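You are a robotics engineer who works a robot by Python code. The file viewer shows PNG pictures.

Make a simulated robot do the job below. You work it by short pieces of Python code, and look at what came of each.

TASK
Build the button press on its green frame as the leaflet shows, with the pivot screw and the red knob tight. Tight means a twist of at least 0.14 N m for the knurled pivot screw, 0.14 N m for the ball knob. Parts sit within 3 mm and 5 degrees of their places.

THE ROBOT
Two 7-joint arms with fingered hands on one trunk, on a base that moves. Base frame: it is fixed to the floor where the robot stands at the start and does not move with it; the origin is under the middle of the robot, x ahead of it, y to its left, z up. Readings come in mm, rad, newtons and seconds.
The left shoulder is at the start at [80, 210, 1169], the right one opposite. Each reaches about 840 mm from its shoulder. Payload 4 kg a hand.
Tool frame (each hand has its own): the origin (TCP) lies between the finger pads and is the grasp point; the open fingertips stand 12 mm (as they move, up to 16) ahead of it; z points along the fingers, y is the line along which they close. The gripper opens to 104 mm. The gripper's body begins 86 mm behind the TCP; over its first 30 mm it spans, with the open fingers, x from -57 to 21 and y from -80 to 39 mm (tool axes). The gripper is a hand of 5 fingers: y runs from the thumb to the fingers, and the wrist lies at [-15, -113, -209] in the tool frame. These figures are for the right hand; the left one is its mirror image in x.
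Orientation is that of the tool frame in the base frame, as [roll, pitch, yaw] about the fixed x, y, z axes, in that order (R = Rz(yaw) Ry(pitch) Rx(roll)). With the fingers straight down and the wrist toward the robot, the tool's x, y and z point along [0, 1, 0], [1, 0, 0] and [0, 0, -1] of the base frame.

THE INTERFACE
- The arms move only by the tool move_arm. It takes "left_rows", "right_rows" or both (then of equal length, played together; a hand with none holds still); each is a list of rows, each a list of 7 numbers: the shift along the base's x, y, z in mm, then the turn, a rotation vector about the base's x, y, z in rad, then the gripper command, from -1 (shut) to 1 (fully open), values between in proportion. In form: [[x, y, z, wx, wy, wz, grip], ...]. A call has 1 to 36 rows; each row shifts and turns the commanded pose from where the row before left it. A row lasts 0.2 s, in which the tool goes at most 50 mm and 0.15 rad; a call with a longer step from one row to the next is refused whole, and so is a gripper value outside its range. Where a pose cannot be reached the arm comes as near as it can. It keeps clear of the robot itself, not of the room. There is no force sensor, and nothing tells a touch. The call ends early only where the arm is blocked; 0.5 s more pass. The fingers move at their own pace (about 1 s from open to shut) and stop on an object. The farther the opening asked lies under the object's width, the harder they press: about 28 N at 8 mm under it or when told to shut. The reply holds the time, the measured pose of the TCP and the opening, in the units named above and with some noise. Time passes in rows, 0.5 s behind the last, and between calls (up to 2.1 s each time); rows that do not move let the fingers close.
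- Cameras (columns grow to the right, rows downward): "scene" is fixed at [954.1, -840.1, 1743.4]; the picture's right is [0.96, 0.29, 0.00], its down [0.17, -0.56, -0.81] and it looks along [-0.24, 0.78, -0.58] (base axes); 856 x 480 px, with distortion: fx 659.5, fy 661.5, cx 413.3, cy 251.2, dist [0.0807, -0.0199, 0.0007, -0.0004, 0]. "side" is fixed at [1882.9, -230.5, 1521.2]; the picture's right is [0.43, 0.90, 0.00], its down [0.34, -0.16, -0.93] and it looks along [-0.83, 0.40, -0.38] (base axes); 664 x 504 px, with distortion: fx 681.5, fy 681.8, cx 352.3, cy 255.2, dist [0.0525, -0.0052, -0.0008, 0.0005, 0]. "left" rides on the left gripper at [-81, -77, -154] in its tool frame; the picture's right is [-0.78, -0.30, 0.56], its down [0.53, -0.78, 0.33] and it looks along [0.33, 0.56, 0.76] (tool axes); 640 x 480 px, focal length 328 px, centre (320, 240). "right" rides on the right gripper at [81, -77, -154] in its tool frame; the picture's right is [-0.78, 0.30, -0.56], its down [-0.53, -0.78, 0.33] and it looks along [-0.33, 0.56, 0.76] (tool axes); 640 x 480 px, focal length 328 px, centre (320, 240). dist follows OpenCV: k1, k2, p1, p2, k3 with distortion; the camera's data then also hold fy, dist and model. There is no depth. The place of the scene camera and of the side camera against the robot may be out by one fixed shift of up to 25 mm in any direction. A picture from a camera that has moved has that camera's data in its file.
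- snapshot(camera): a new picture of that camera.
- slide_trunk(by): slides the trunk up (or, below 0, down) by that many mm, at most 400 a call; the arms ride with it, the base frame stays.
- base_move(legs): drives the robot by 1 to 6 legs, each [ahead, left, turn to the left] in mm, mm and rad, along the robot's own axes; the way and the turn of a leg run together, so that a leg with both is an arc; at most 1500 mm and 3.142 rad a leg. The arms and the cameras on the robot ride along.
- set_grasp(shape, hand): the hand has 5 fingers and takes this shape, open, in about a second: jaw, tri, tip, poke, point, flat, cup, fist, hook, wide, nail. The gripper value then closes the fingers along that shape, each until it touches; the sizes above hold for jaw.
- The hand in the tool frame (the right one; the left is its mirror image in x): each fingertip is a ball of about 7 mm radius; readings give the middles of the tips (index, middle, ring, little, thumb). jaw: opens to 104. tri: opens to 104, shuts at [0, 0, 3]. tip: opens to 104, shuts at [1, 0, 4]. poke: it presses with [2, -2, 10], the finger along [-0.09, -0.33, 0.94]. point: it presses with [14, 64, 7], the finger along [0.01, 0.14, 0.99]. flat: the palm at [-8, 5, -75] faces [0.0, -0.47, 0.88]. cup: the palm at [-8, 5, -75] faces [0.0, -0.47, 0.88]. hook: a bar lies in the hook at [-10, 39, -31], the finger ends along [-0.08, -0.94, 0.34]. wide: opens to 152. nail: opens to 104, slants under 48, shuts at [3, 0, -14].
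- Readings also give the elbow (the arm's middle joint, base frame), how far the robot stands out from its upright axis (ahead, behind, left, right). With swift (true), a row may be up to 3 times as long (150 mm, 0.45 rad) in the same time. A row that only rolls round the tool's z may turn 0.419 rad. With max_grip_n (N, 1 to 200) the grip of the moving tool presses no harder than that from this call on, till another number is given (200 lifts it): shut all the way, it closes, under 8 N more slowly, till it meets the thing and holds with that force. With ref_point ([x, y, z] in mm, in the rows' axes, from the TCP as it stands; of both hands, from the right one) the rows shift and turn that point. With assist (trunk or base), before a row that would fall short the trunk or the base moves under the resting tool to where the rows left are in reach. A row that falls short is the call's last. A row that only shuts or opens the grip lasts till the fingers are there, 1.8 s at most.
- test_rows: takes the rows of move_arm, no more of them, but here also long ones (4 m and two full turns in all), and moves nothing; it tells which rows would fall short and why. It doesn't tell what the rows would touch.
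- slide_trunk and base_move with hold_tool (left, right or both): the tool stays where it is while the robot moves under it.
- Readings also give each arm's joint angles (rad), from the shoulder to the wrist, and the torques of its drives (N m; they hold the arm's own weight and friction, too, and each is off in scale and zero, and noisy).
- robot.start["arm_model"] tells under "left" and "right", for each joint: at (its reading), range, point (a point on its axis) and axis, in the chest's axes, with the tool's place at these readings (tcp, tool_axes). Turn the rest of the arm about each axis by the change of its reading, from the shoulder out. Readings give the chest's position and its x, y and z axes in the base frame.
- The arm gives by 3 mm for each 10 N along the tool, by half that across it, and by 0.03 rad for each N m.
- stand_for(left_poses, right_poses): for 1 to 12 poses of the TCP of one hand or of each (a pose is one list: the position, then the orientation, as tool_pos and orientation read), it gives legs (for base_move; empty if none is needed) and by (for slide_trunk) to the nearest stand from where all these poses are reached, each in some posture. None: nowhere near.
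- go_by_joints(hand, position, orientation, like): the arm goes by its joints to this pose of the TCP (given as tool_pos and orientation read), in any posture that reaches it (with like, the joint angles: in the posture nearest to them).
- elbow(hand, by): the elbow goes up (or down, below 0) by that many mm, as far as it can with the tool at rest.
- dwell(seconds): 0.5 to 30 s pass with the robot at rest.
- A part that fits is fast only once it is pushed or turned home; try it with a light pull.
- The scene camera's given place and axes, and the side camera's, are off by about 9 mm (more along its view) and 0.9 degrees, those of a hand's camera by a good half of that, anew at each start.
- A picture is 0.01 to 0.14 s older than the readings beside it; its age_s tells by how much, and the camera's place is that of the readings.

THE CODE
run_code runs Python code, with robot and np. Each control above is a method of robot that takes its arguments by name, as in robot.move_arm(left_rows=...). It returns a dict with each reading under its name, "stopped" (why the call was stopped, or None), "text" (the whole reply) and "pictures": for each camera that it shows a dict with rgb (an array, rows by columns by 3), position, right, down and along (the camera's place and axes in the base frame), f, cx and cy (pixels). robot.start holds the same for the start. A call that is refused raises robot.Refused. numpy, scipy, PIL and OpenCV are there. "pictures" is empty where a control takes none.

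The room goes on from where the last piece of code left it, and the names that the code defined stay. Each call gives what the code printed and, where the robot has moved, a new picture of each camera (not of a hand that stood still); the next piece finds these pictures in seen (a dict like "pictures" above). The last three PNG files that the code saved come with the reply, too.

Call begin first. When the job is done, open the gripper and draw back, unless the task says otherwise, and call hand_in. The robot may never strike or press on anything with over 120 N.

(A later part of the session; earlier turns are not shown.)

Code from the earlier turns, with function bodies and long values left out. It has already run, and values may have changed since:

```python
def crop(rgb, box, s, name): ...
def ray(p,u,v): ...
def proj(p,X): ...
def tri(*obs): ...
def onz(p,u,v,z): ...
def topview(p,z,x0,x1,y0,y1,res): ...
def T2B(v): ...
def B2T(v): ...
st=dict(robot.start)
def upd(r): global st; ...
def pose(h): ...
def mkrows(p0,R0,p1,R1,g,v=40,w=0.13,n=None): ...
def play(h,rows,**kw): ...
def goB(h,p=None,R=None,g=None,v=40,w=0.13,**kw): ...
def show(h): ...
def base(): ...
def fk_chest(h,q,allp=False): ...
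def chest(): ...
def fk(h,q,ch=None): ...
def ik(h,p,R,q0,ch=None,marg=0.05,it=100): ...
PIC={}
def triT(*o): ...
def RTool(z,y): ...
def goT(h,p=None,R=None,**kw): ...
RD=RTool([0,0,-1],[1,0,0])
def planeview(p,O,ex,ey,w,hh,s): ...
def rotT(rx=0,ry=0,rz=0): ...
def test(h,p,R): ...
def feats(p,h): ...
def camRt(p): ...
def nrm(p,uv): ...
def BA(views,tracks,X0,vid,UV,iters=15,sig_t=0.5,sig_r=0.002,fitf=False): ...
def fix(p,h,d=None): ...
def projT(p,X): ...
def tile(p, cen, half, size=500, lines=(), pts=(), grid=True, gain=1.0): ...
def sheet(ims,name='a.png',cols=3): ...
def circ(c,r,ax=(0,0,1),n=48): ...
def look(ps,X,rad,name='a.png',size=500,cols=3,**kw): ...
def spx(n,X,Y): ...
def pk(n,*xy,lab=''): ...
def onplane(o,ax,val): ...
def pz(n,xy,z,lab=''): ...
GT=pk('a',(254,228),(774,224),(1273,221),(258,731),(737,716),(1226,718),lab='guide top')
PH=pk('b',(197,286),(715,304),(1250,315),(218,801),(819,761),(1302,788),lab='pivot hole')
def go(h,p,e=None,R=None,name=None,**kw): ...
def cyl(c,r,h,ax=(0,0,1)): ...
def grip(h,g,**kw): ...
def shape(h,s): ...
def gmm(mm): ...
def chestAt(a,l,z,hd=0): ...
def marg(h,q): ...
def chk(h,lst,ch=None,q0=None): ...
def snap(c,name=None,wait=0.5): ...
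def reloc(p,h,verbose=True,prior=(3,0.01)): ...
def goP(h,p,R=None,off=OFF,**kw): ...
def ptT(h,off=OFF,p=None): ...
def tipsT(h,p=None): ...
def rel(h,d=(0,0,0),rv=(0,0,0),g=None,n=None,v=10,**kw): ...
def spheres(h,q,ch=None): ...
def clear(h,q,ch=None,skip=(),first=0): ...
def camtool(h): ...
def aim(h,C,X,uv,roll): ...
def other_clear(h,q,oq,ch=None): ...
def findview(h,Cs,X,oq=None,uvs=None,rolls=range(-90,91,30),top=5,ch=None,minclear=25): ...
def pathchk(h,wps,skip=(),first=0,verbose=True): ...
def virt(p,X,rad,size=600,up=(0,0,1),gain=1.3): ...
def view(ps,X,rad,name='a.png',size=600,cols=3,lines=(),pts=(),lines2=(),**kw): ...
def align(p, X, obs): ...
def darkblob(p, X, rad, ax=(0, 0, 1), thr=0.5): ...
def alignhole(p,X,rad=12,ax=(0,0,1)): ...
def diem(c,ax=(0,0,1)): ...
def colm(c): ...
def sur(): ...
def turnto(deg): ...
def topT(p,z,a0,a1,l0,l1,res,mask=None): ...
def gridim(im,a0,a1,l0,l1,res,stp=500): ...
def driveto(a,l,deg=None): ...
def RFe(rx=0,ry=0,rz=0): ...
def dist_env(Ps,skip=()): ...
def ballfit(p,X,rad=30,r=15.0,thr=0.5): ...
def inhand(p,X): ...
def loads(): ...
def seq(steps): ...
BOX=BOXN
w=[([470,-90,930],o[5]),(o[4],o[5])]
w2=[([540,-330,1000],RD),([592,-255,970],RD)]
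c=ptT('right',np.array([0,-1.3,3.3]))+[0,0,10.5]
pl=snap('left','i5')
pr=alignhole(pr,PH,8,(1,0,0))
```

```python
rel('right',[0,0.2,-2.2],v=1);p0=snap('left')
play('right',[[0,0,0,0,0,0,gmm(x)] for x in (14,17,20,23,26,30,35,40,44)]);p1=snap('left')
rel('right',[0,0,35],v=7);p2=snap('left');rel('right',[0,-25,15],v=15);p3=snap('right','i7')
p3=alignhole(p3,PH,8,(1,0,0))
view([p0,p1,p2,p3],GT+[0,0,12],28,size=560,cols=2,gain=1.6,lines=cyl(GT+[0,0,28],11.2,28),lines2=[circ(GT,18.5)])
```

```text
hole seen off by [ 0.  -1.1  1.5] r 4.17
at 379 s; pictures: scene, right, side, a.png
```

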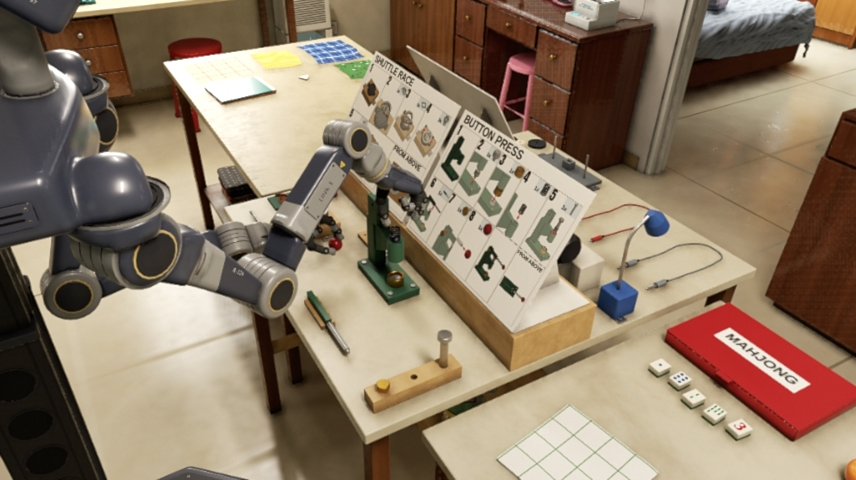

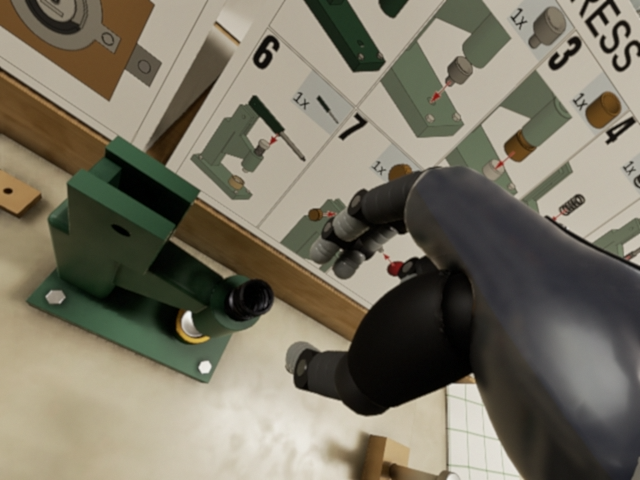

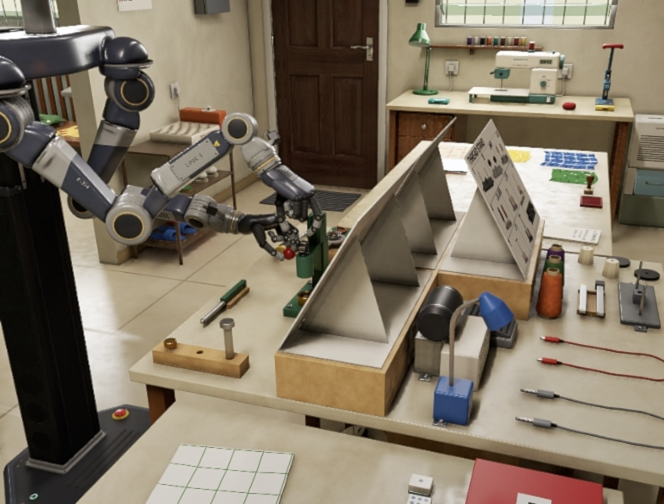

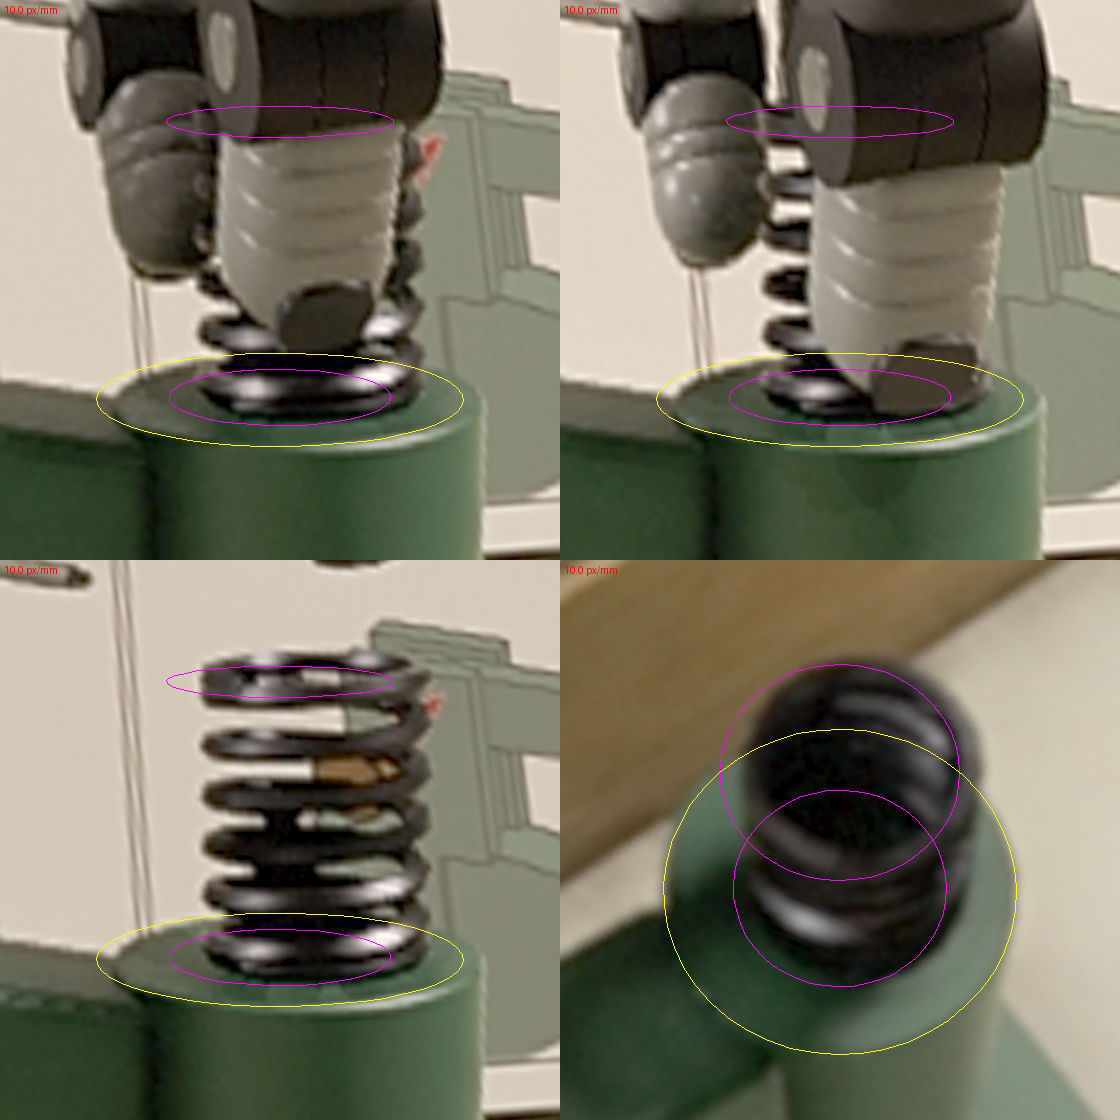

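```python
BOX['spr']=([580,-243,920],[604,-218,952])
RTOP=np.array([542.5,-508.5,892])
w=[([570,-330,1000],RD),([542,-508,960],RD),([542,-508,920],RD)];c=pathchk('right',w)
chk('right',[([542,-508,890],RD),([592,-230,1065],RD)])
goP('right',*w[0],v=25);goP('right',*w[1],v=25,g=gmm(46));snap('right','j1');goP('right',*w[2],v=15);snap('right','j2')
view([PIC['j1'],PIC['j2'],PIC['c6']],RTOP-[0,0,15],32,size=520,lines=cyl(RTOP,13,10)+[circ(RTOP-[0,0,81.5],8)])
```

```text
path [ 570 -330 1000] clear (33.2, 'spr') other 117 ik 0.0 [-0.37  0.76  0.09  1.52 -0.23 -1.65  0.19]
path [ 542 -508  960] clear (52.0, 'ram') other 154 ik 0.0 [-0.04  0.58  0.25  1.69 -0.01 -1.62 -0.22]
path [ 542 -508  920] clear (12.0, 'ram') other 227 ik 0.0 [-0.05  0.49  0.26  1.65  0.01 -1.49 -0.22]
[ 542 -508  890] e 0.0 q [-0.04  0.43  0.25  1.61  0.03 -1.4  -0.22] marg 0.61 elbow [ 176. -460.  948.] wrist [ 428. -523. 1099.]
[ 592 -230 1065] e 0.0 q [-0.5   1.06  0.    1.22 -0.3  -1.69  0.38] marg 0.32 elbow [ 290. -348. 1064.] wrist [ 479. -245. 1274.]
at 385 s; pictures: scene, right, side, a.png
```

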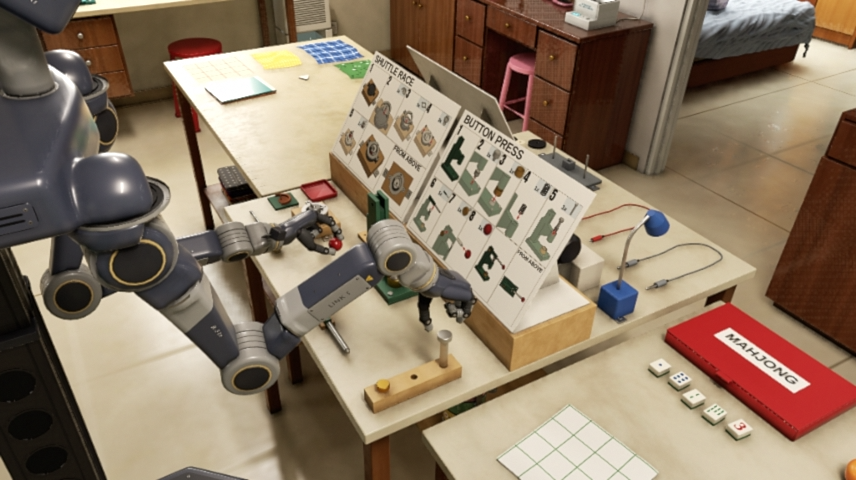

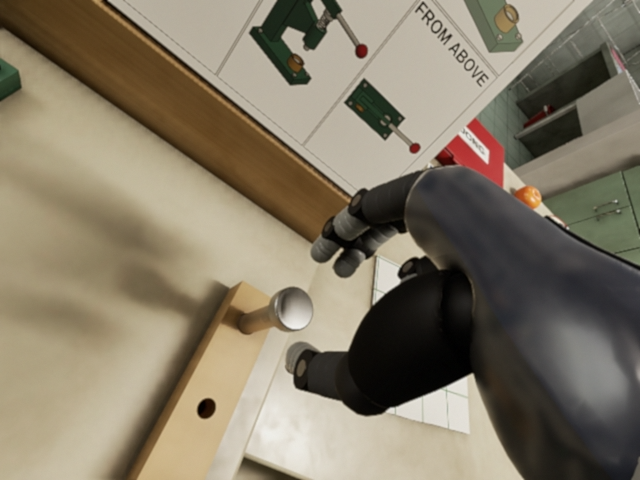

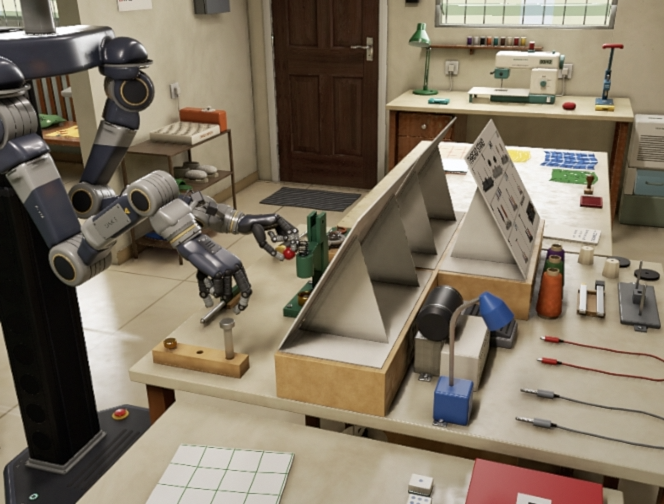

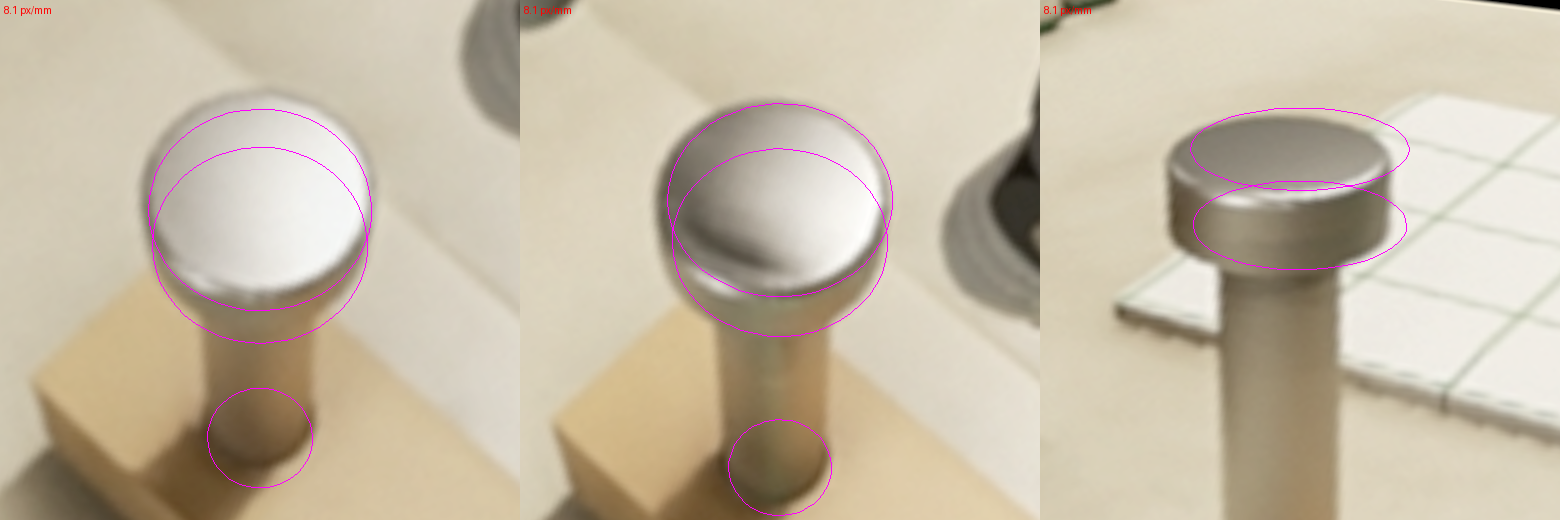

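```python
O3=np.array([0,0,3.3])
RTOP=np.array([544,-508.9,891])
d=RTOP-[0,0,5]-ptT('right',O3,PIC['j2']);print(d)
rel('right',d,v=6,g=gmm(42));p0=snap('right');print(ptT('right',O3))
view([p0],RTOP,32,'a.png',size=600,lines=cyl(RTOP,13.2,10),pts=tipsT('right')[[0,1,4]])
crop(snap('side',wait=0)['rgb'],(190,280,270,370),7,'b.png')
```

```text
[  2.39742305  -1.38875905 -34.20000718]
[ 543.46270467 -509.20010911  886.30000058]
at 387 s; pictures: scene, right, side, a.png, b.png
```

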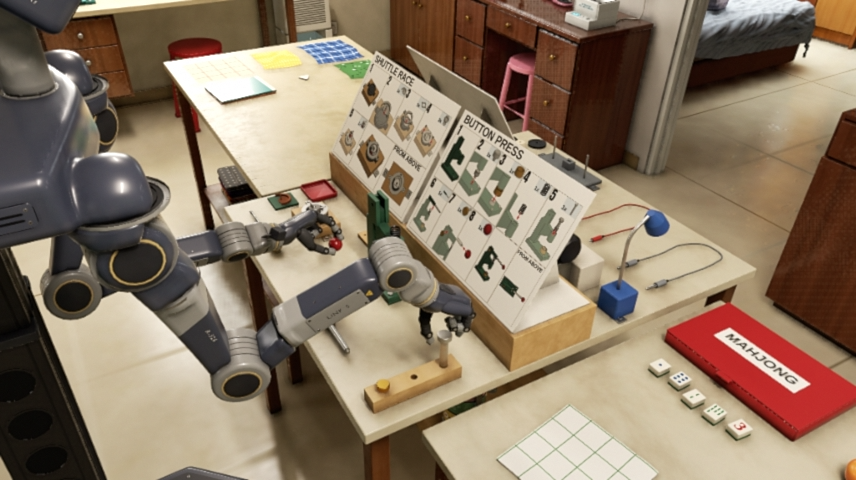

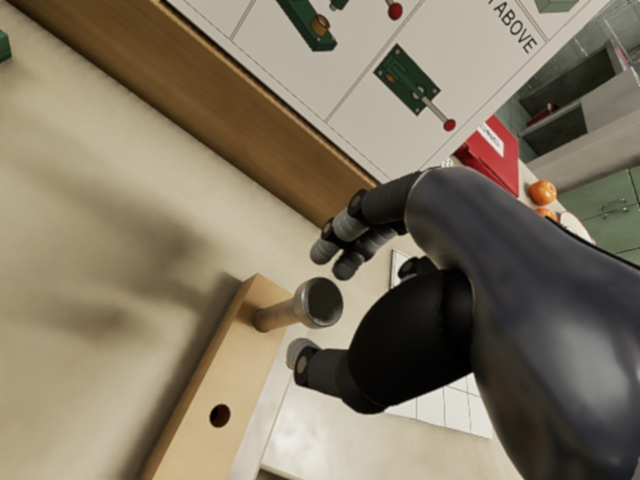

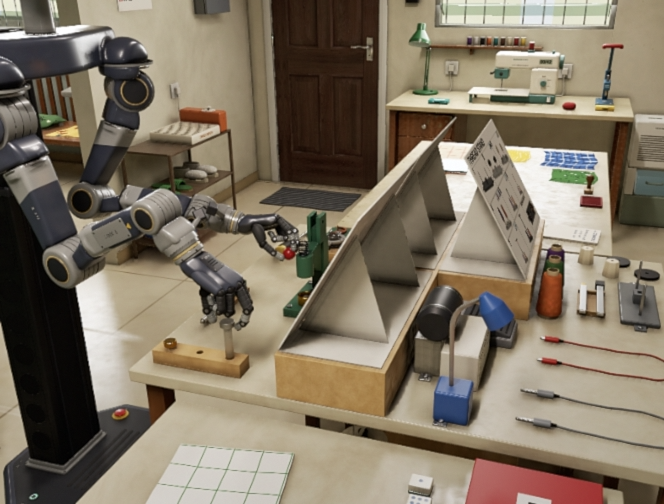

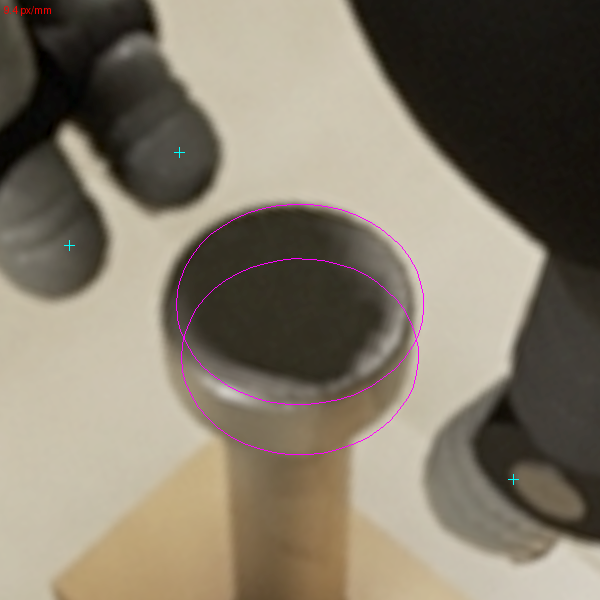

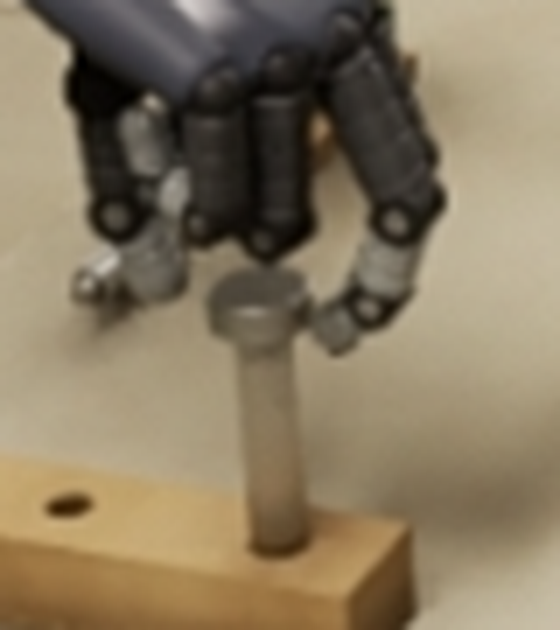

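```python
rel('right',[1.2,1.1,0]);p0=snap('right')
grip('right',-1,max_grip_n=12);p1=snap('right');print(st['right_finger_gap'],st['right_fingertips'])
rel('right',[0,0,10],v=3);p2=snap('right');print(st['right_finger_gap'])
sheet([tile(q,(300,310),60,500,gain=1.3) for q in (p0,p1,p2)])
```

```text
17.2 [[9.2, 12.8, 3.7], [-8.4, 14.7, 3.7], [-24.8, -7.0, -60.6], [-36.5, -8.0, -66.4], [-0.1, -20.7, 3.1]]
16.2
at 392 s; pictures: scene, right, side, a.png
```

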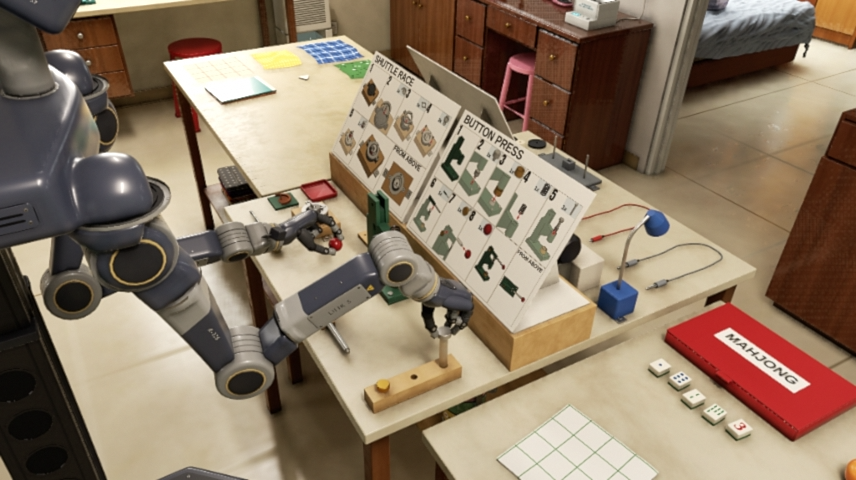

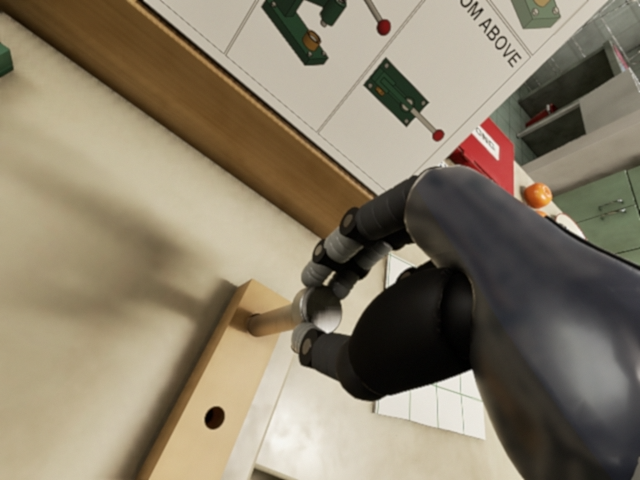

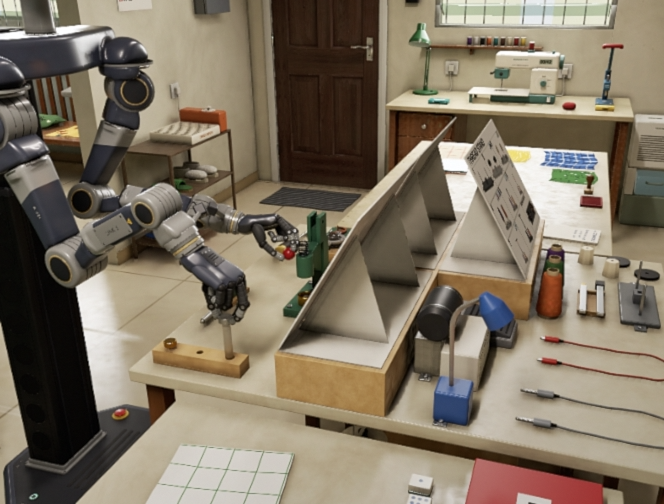

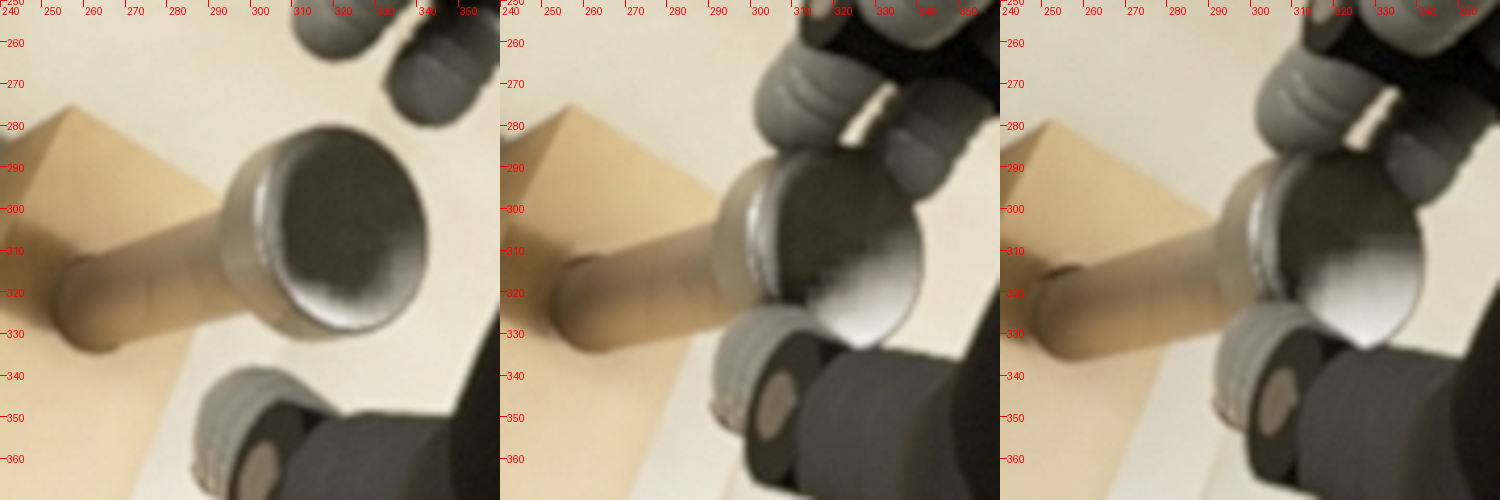

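```python
rel('right',[0,0,25],v=4);rel('right',[0,0,60],v=15);loads()
goP('right',[570,-330,1060],RD,v=20);goP('right',[592,-232,1068],RD,v=15);loads();show('right')
pl=snap('left','k1');pr=snap('right','k2',wait=0)
c=ptT('right',np.array([0,-2.5,3.3]))+[0,0,5];print(c)
def ramm(c,ax=(0,0,1),L=100):
    ax=np.array(ax,float);ax/=np.linalg.norm(ax);return cyl(c,13.2,10,ax)+[circ(c-ax*L,7.9,ax)]
view([pl,pr],[592,-230,985],75,size=750,gain=1.4,lines=ramm(c),lines2=[circ(GT,18.5)])
```

```text
gaps 20.8 16.9
gaps 21.2 16.9
right T pos [ 592.6 -232.1 1070.7] z [ 0.002 -0.002 -1.   ] y [1.    0.001 0.002] gap 16.9 q [-0.503, 1.065, 0.01, 1.239, -0.307, -1.707, 0.36]
[ 588.50668774 -232.86963729 1071.69355592]
at 400 s; pictures: scene, right, side, a.png
```

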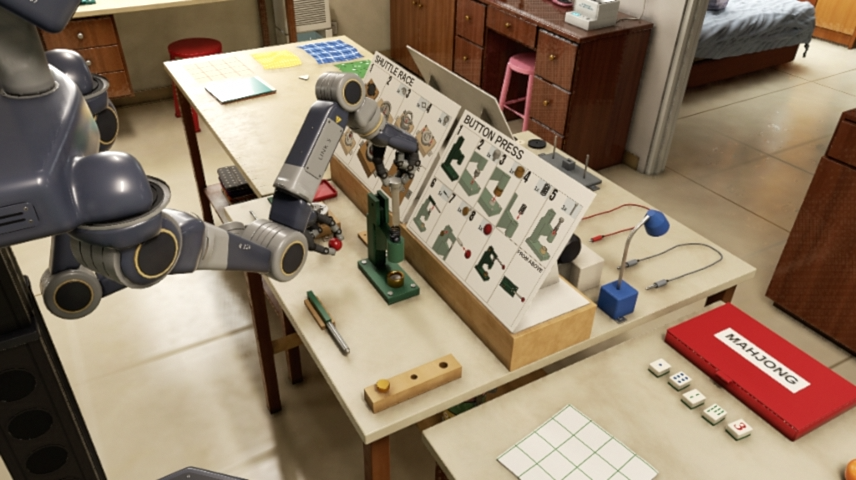

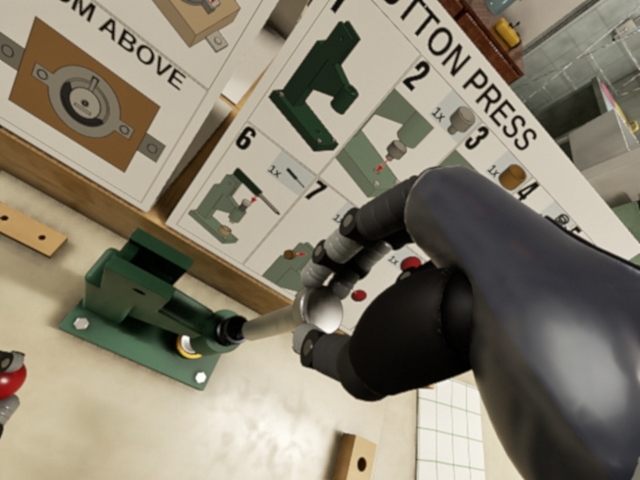

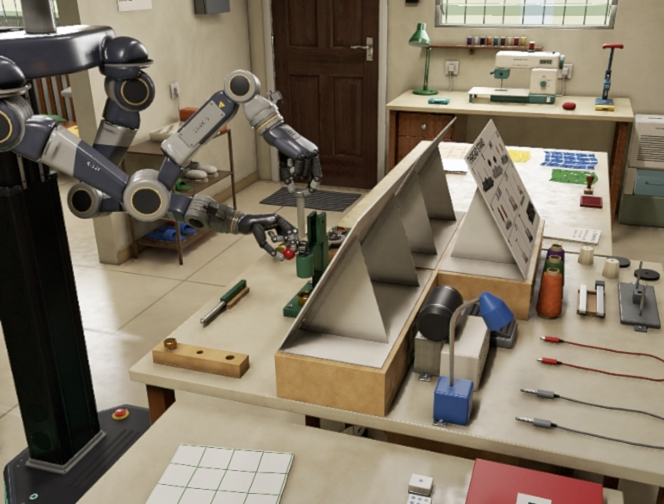

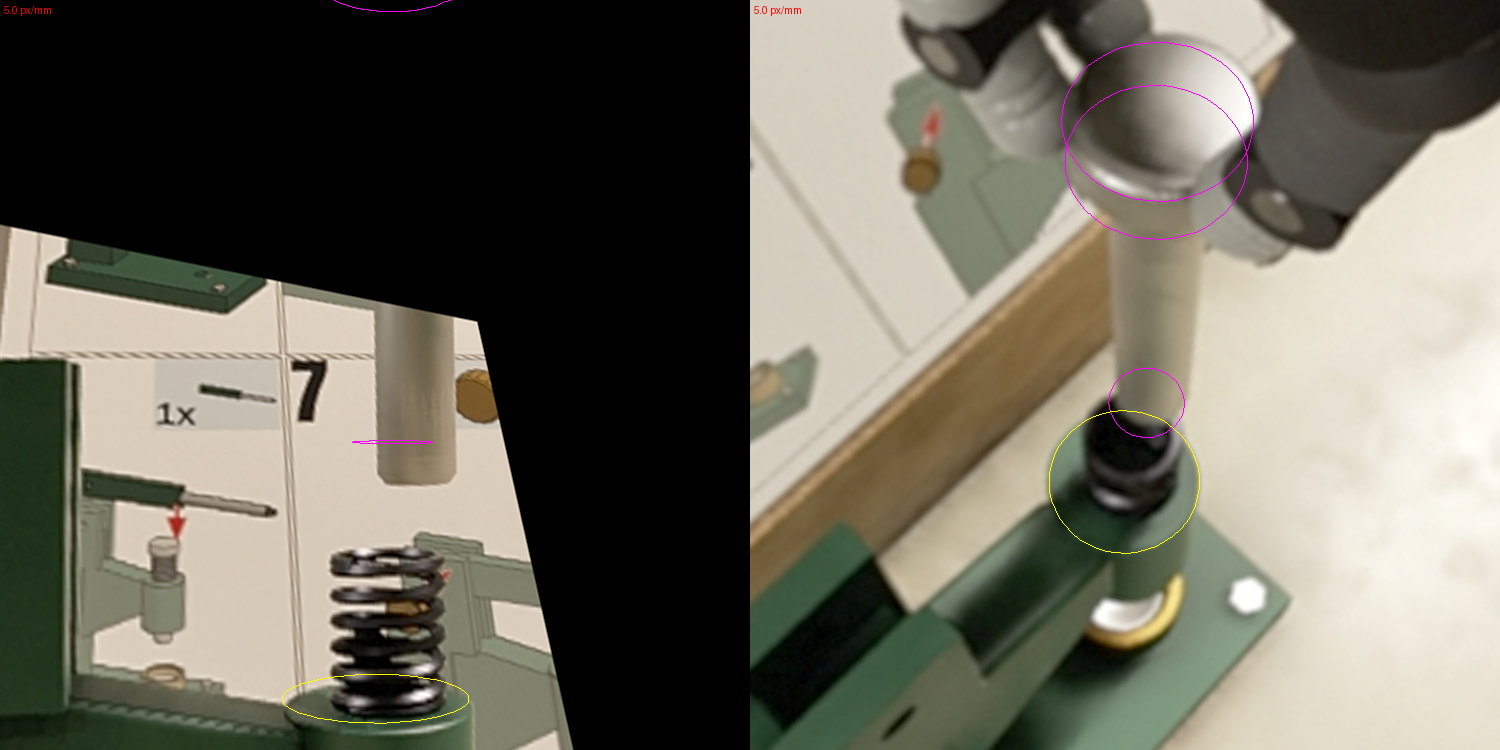

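```python
def lineT(*pairs):
    # pairs of two observations each; returns point, direction (table frame)
    Ns=[];ds=[]
    for a,b in pairs:
        o,d1=ray(*a);_,d2=ray(*b);n=np.cross(d1,d2);n/=np.linalg.norm(n);Ns.append(B2T(n));ds.append(n@o)
    Ns=np.array(Ns);u=np.linalg.svd(Ns)[2][-1];P=np.linalg.lstsq(np.vstack([Ns,u]),np.r_[ds,0],rcond=None)[0]
    return P,u
def at(P,u,ax,val): return (P+u*(val-P[ax])/u[ax]).round(1)
P_,u_=lineT((spx('a',414,320),spx('a',417,470)),(spx('a',1161,135),spx('a',1154.5,380)));u_*=np.sign(u_[2]);print(u_.round(3),at(P_,u_,2,963),at(P_,u_,2,1071))
print('spring top',pk('a',(387,558),(1131,437)))
view([pl,pr],[590,-233,955],32,size=750,gain=1.4,lines=ramm(at(P_,u_,2,1071.5),u_,108),lines2=[circ(GT,18.5)])
```

```text
[-0.004  0.021  1.   ] [ 591.2 -238.5  963. ] [ 590.8 -236.2 1071. ]
 [ 591.7 -232.1  948.4] err 1.7
spring top [ 591.7 -232.1  948.4]
at 400 s; pictures: a.png
```

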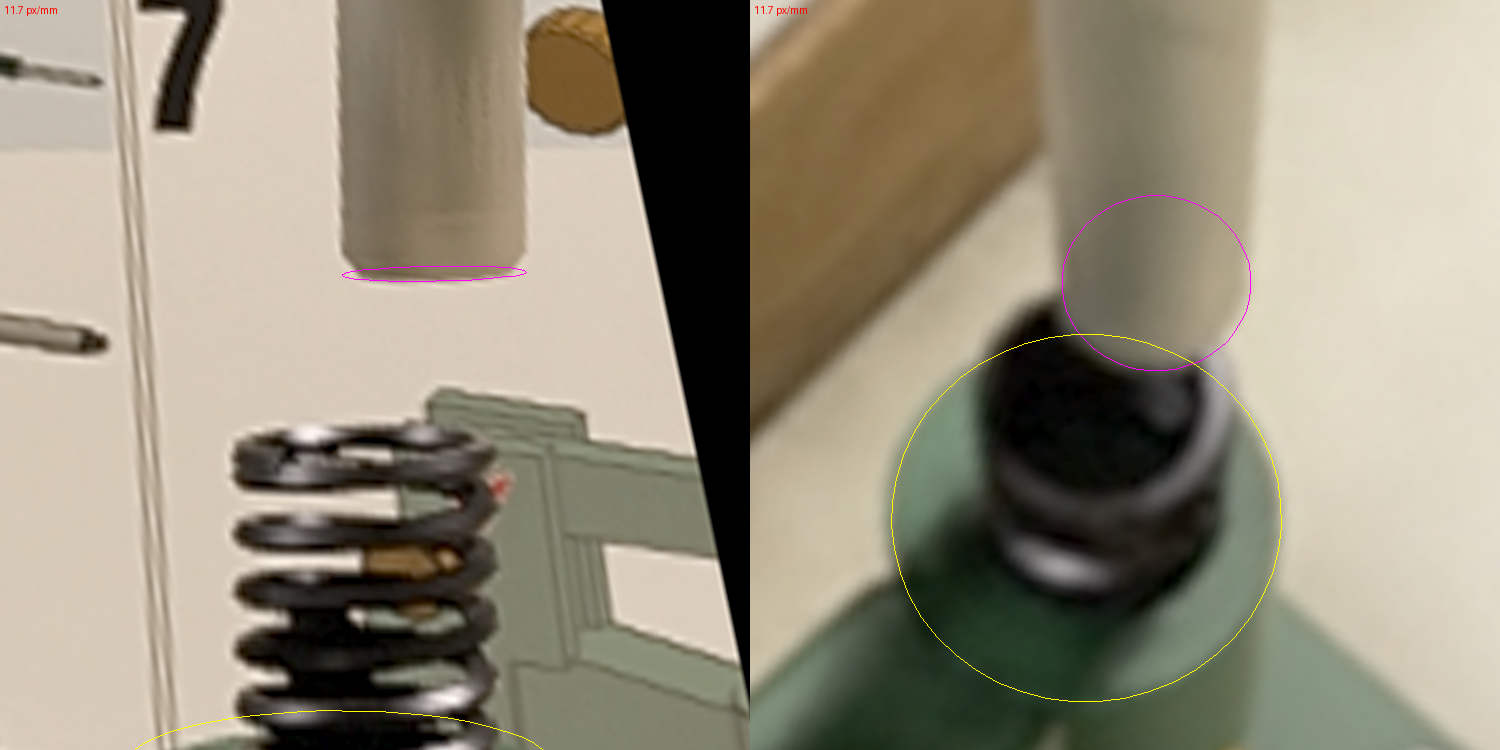

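```python
rel('right',[0.9,4.2,-4],rv=[0.021,0.004,0],n=3);rel('right',[0,0,-7],v=3)
pl=snap('left','k3');pr=snap('right','k4',wait=0)
view([pl,pr],[591.7,-232,950],32,size=750,gain=1.4,lines2=[circ(GT,18.5)])
```

```text
at 402 s; pictures: scene, right, side, a.png
```

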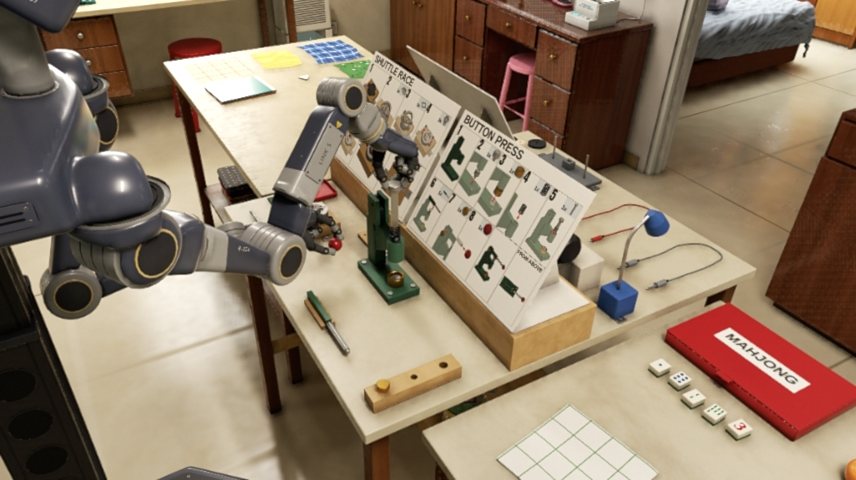

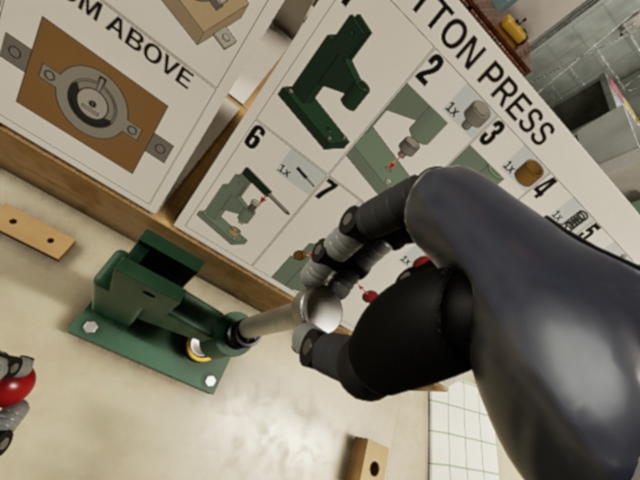

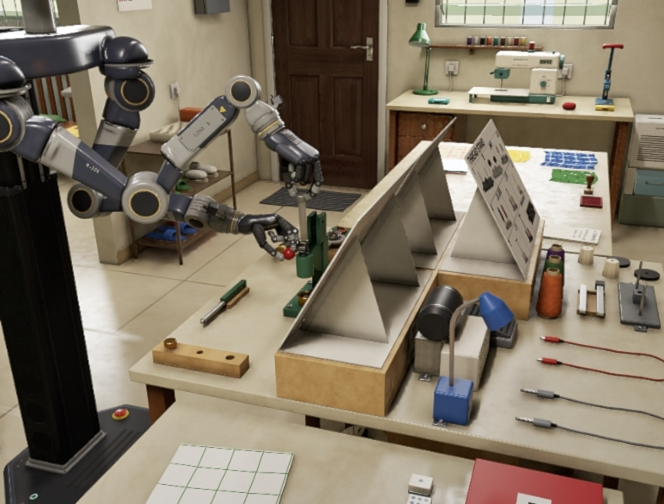

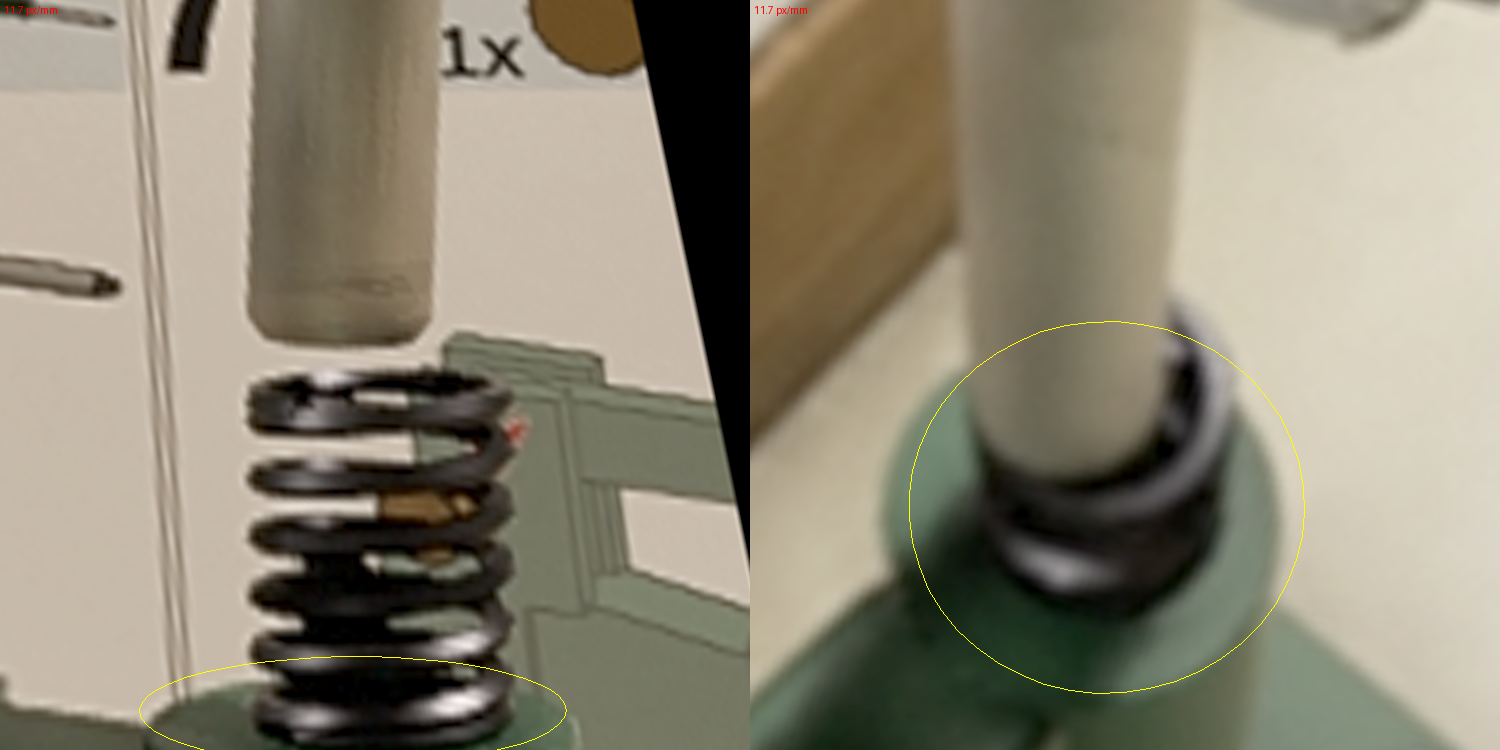

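```python
show('right')
rel('right',[-1.1,-2.0,0],rv=[-0.008,0,0],n=3)
pl=snap('left','k5');pr=snap('right','k6',wait=0);show('right')
view([pl,pr],[591.7,-232,950],32,size=750,gain=1.4,lines2=[np.array([[591.7,-232,900],[591.7,-232,1000]])])
```

```text
right T pos [ 594.2 -228.8 1060. ] z [-0.001  0.015 -1.   ] y [ 1.    -0.007 -0.002] gap 17.5 q [-0.508, 1.038, 0.019, 1.241, -0.3, -1.681, 0.382]
right T pos [ 592.6 -230.  1058.9] z [-0.001  0.015 -1.   ] y [ 1.    -0.007 -0.002] gap 17.5 q [-0.506, 1.035, 0.019, 1.248, -0.3, -1.682, 0.38]
at 403 s; pictures: scene, side, a.png
```

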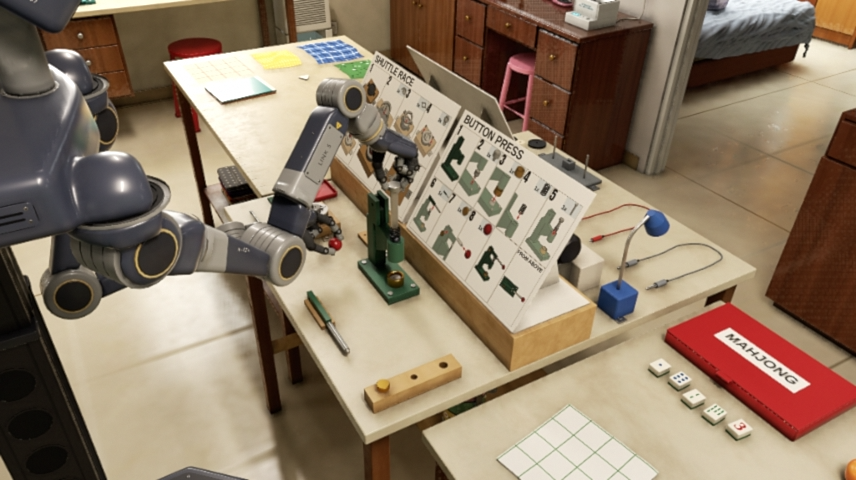

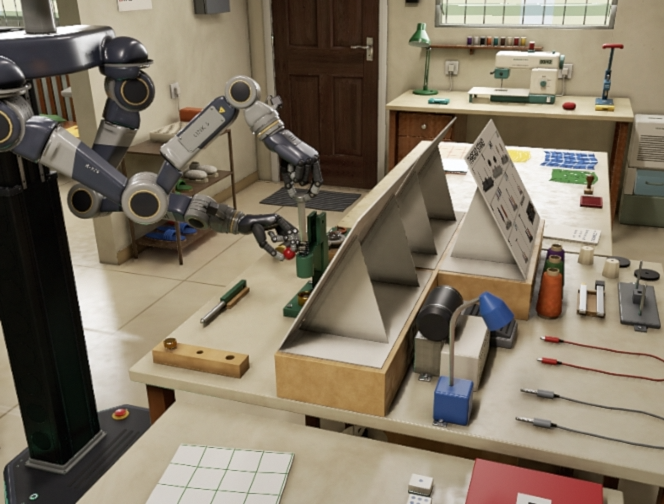

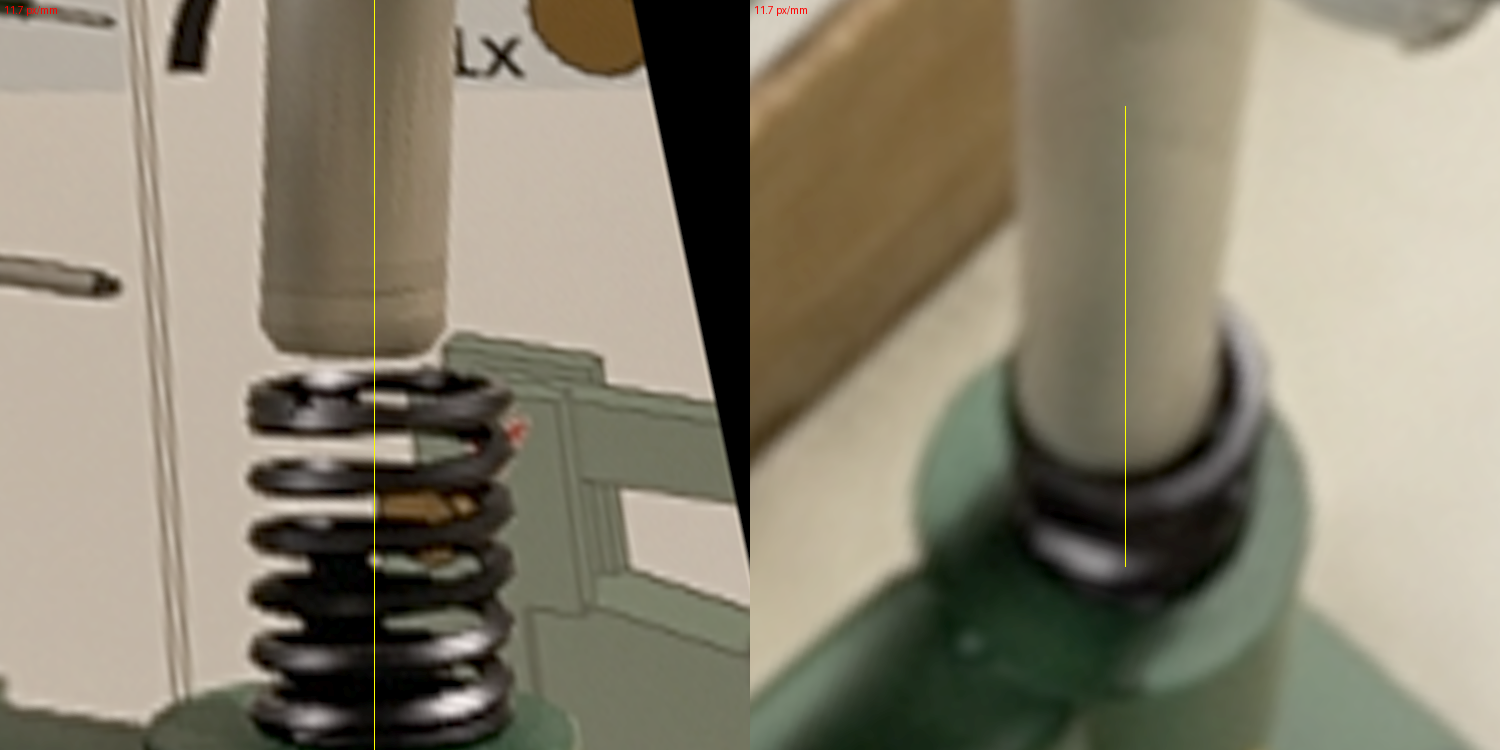

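```python
rel('right',[0,-1.3,0],rv=[-0.009,0,0],n=3)
pl=snap('left','k5');pr=snap('right','k6',wait=0);show('right')
view([pl,pr],[591.7,-232,950],32,size=750,gain=1.4,lines2=[np.array([[591.7,-232,900],[591.7,-232,1000]])])
```

```text
right T pos [ 591.7 -231.5 1059.9] z [-0.006  0.01  -1.   ] y [ 1.    -0.007 -0.006] gap 17.5 q [-0.504, 1.04, 0.017, 1.241, -0.304, -1.689, 0.377]
at 405 s; pictures: scene, side, a.png
```

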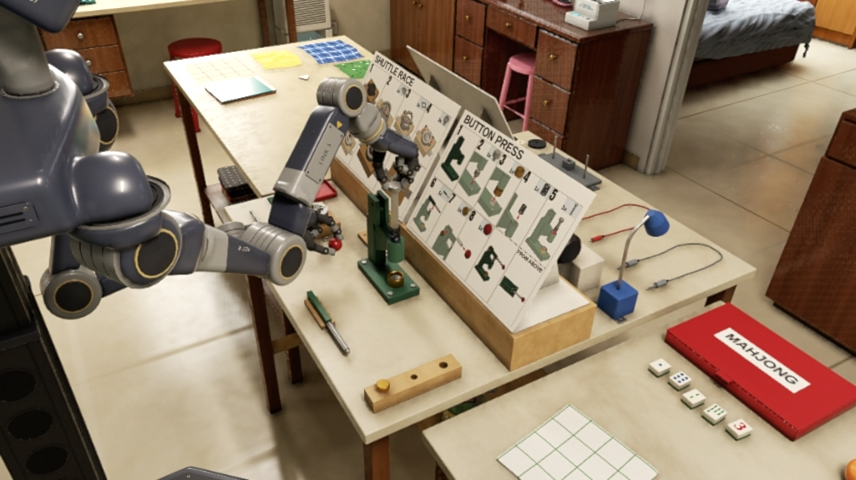

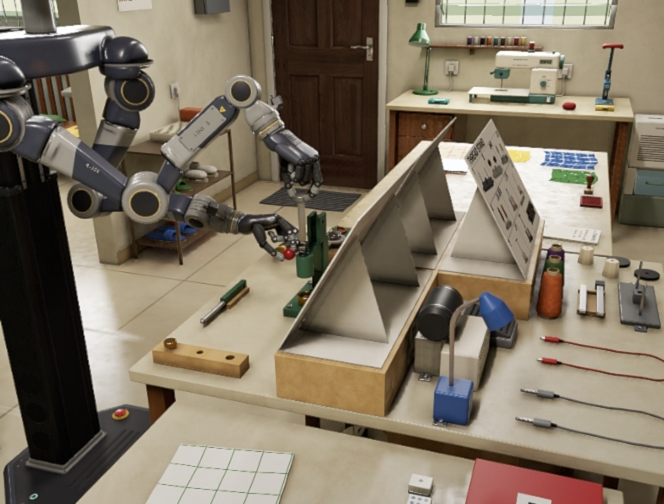

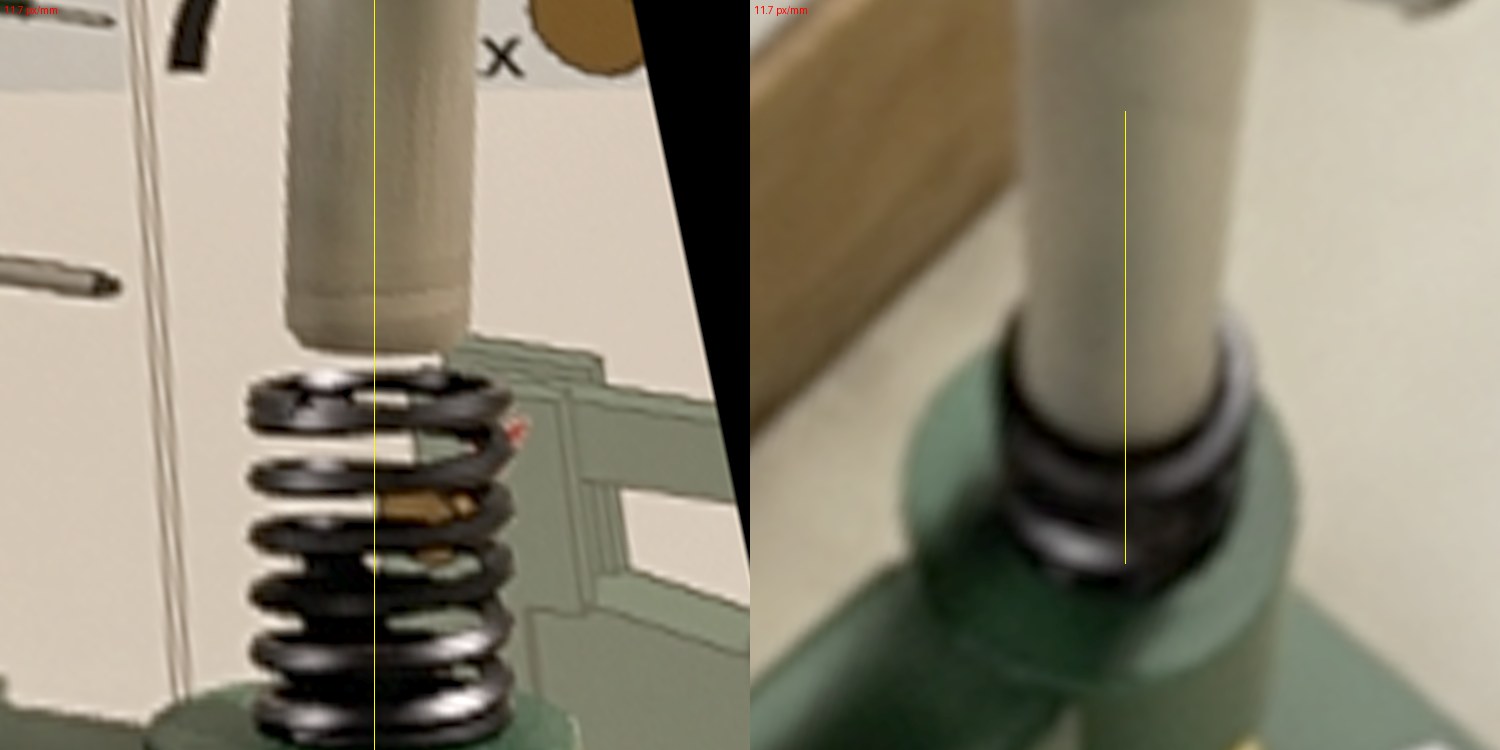

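```python
rel('right',[0,0,-8],v=1.5);a=snap('left')
rel('right',[0,0,-12],v=2);b=snap('left')
rel('right',[0.9,1.4,-4],v=1);c=snap('left');d=snap('right',wait=0);loads()
view([a,b,c,d],[592,-231,936],28,size=560,cols=2,gain=1.4)
```

```text
gaps 21.7 17.3
at 411 s; pictures: scene, right, side, a.png
```

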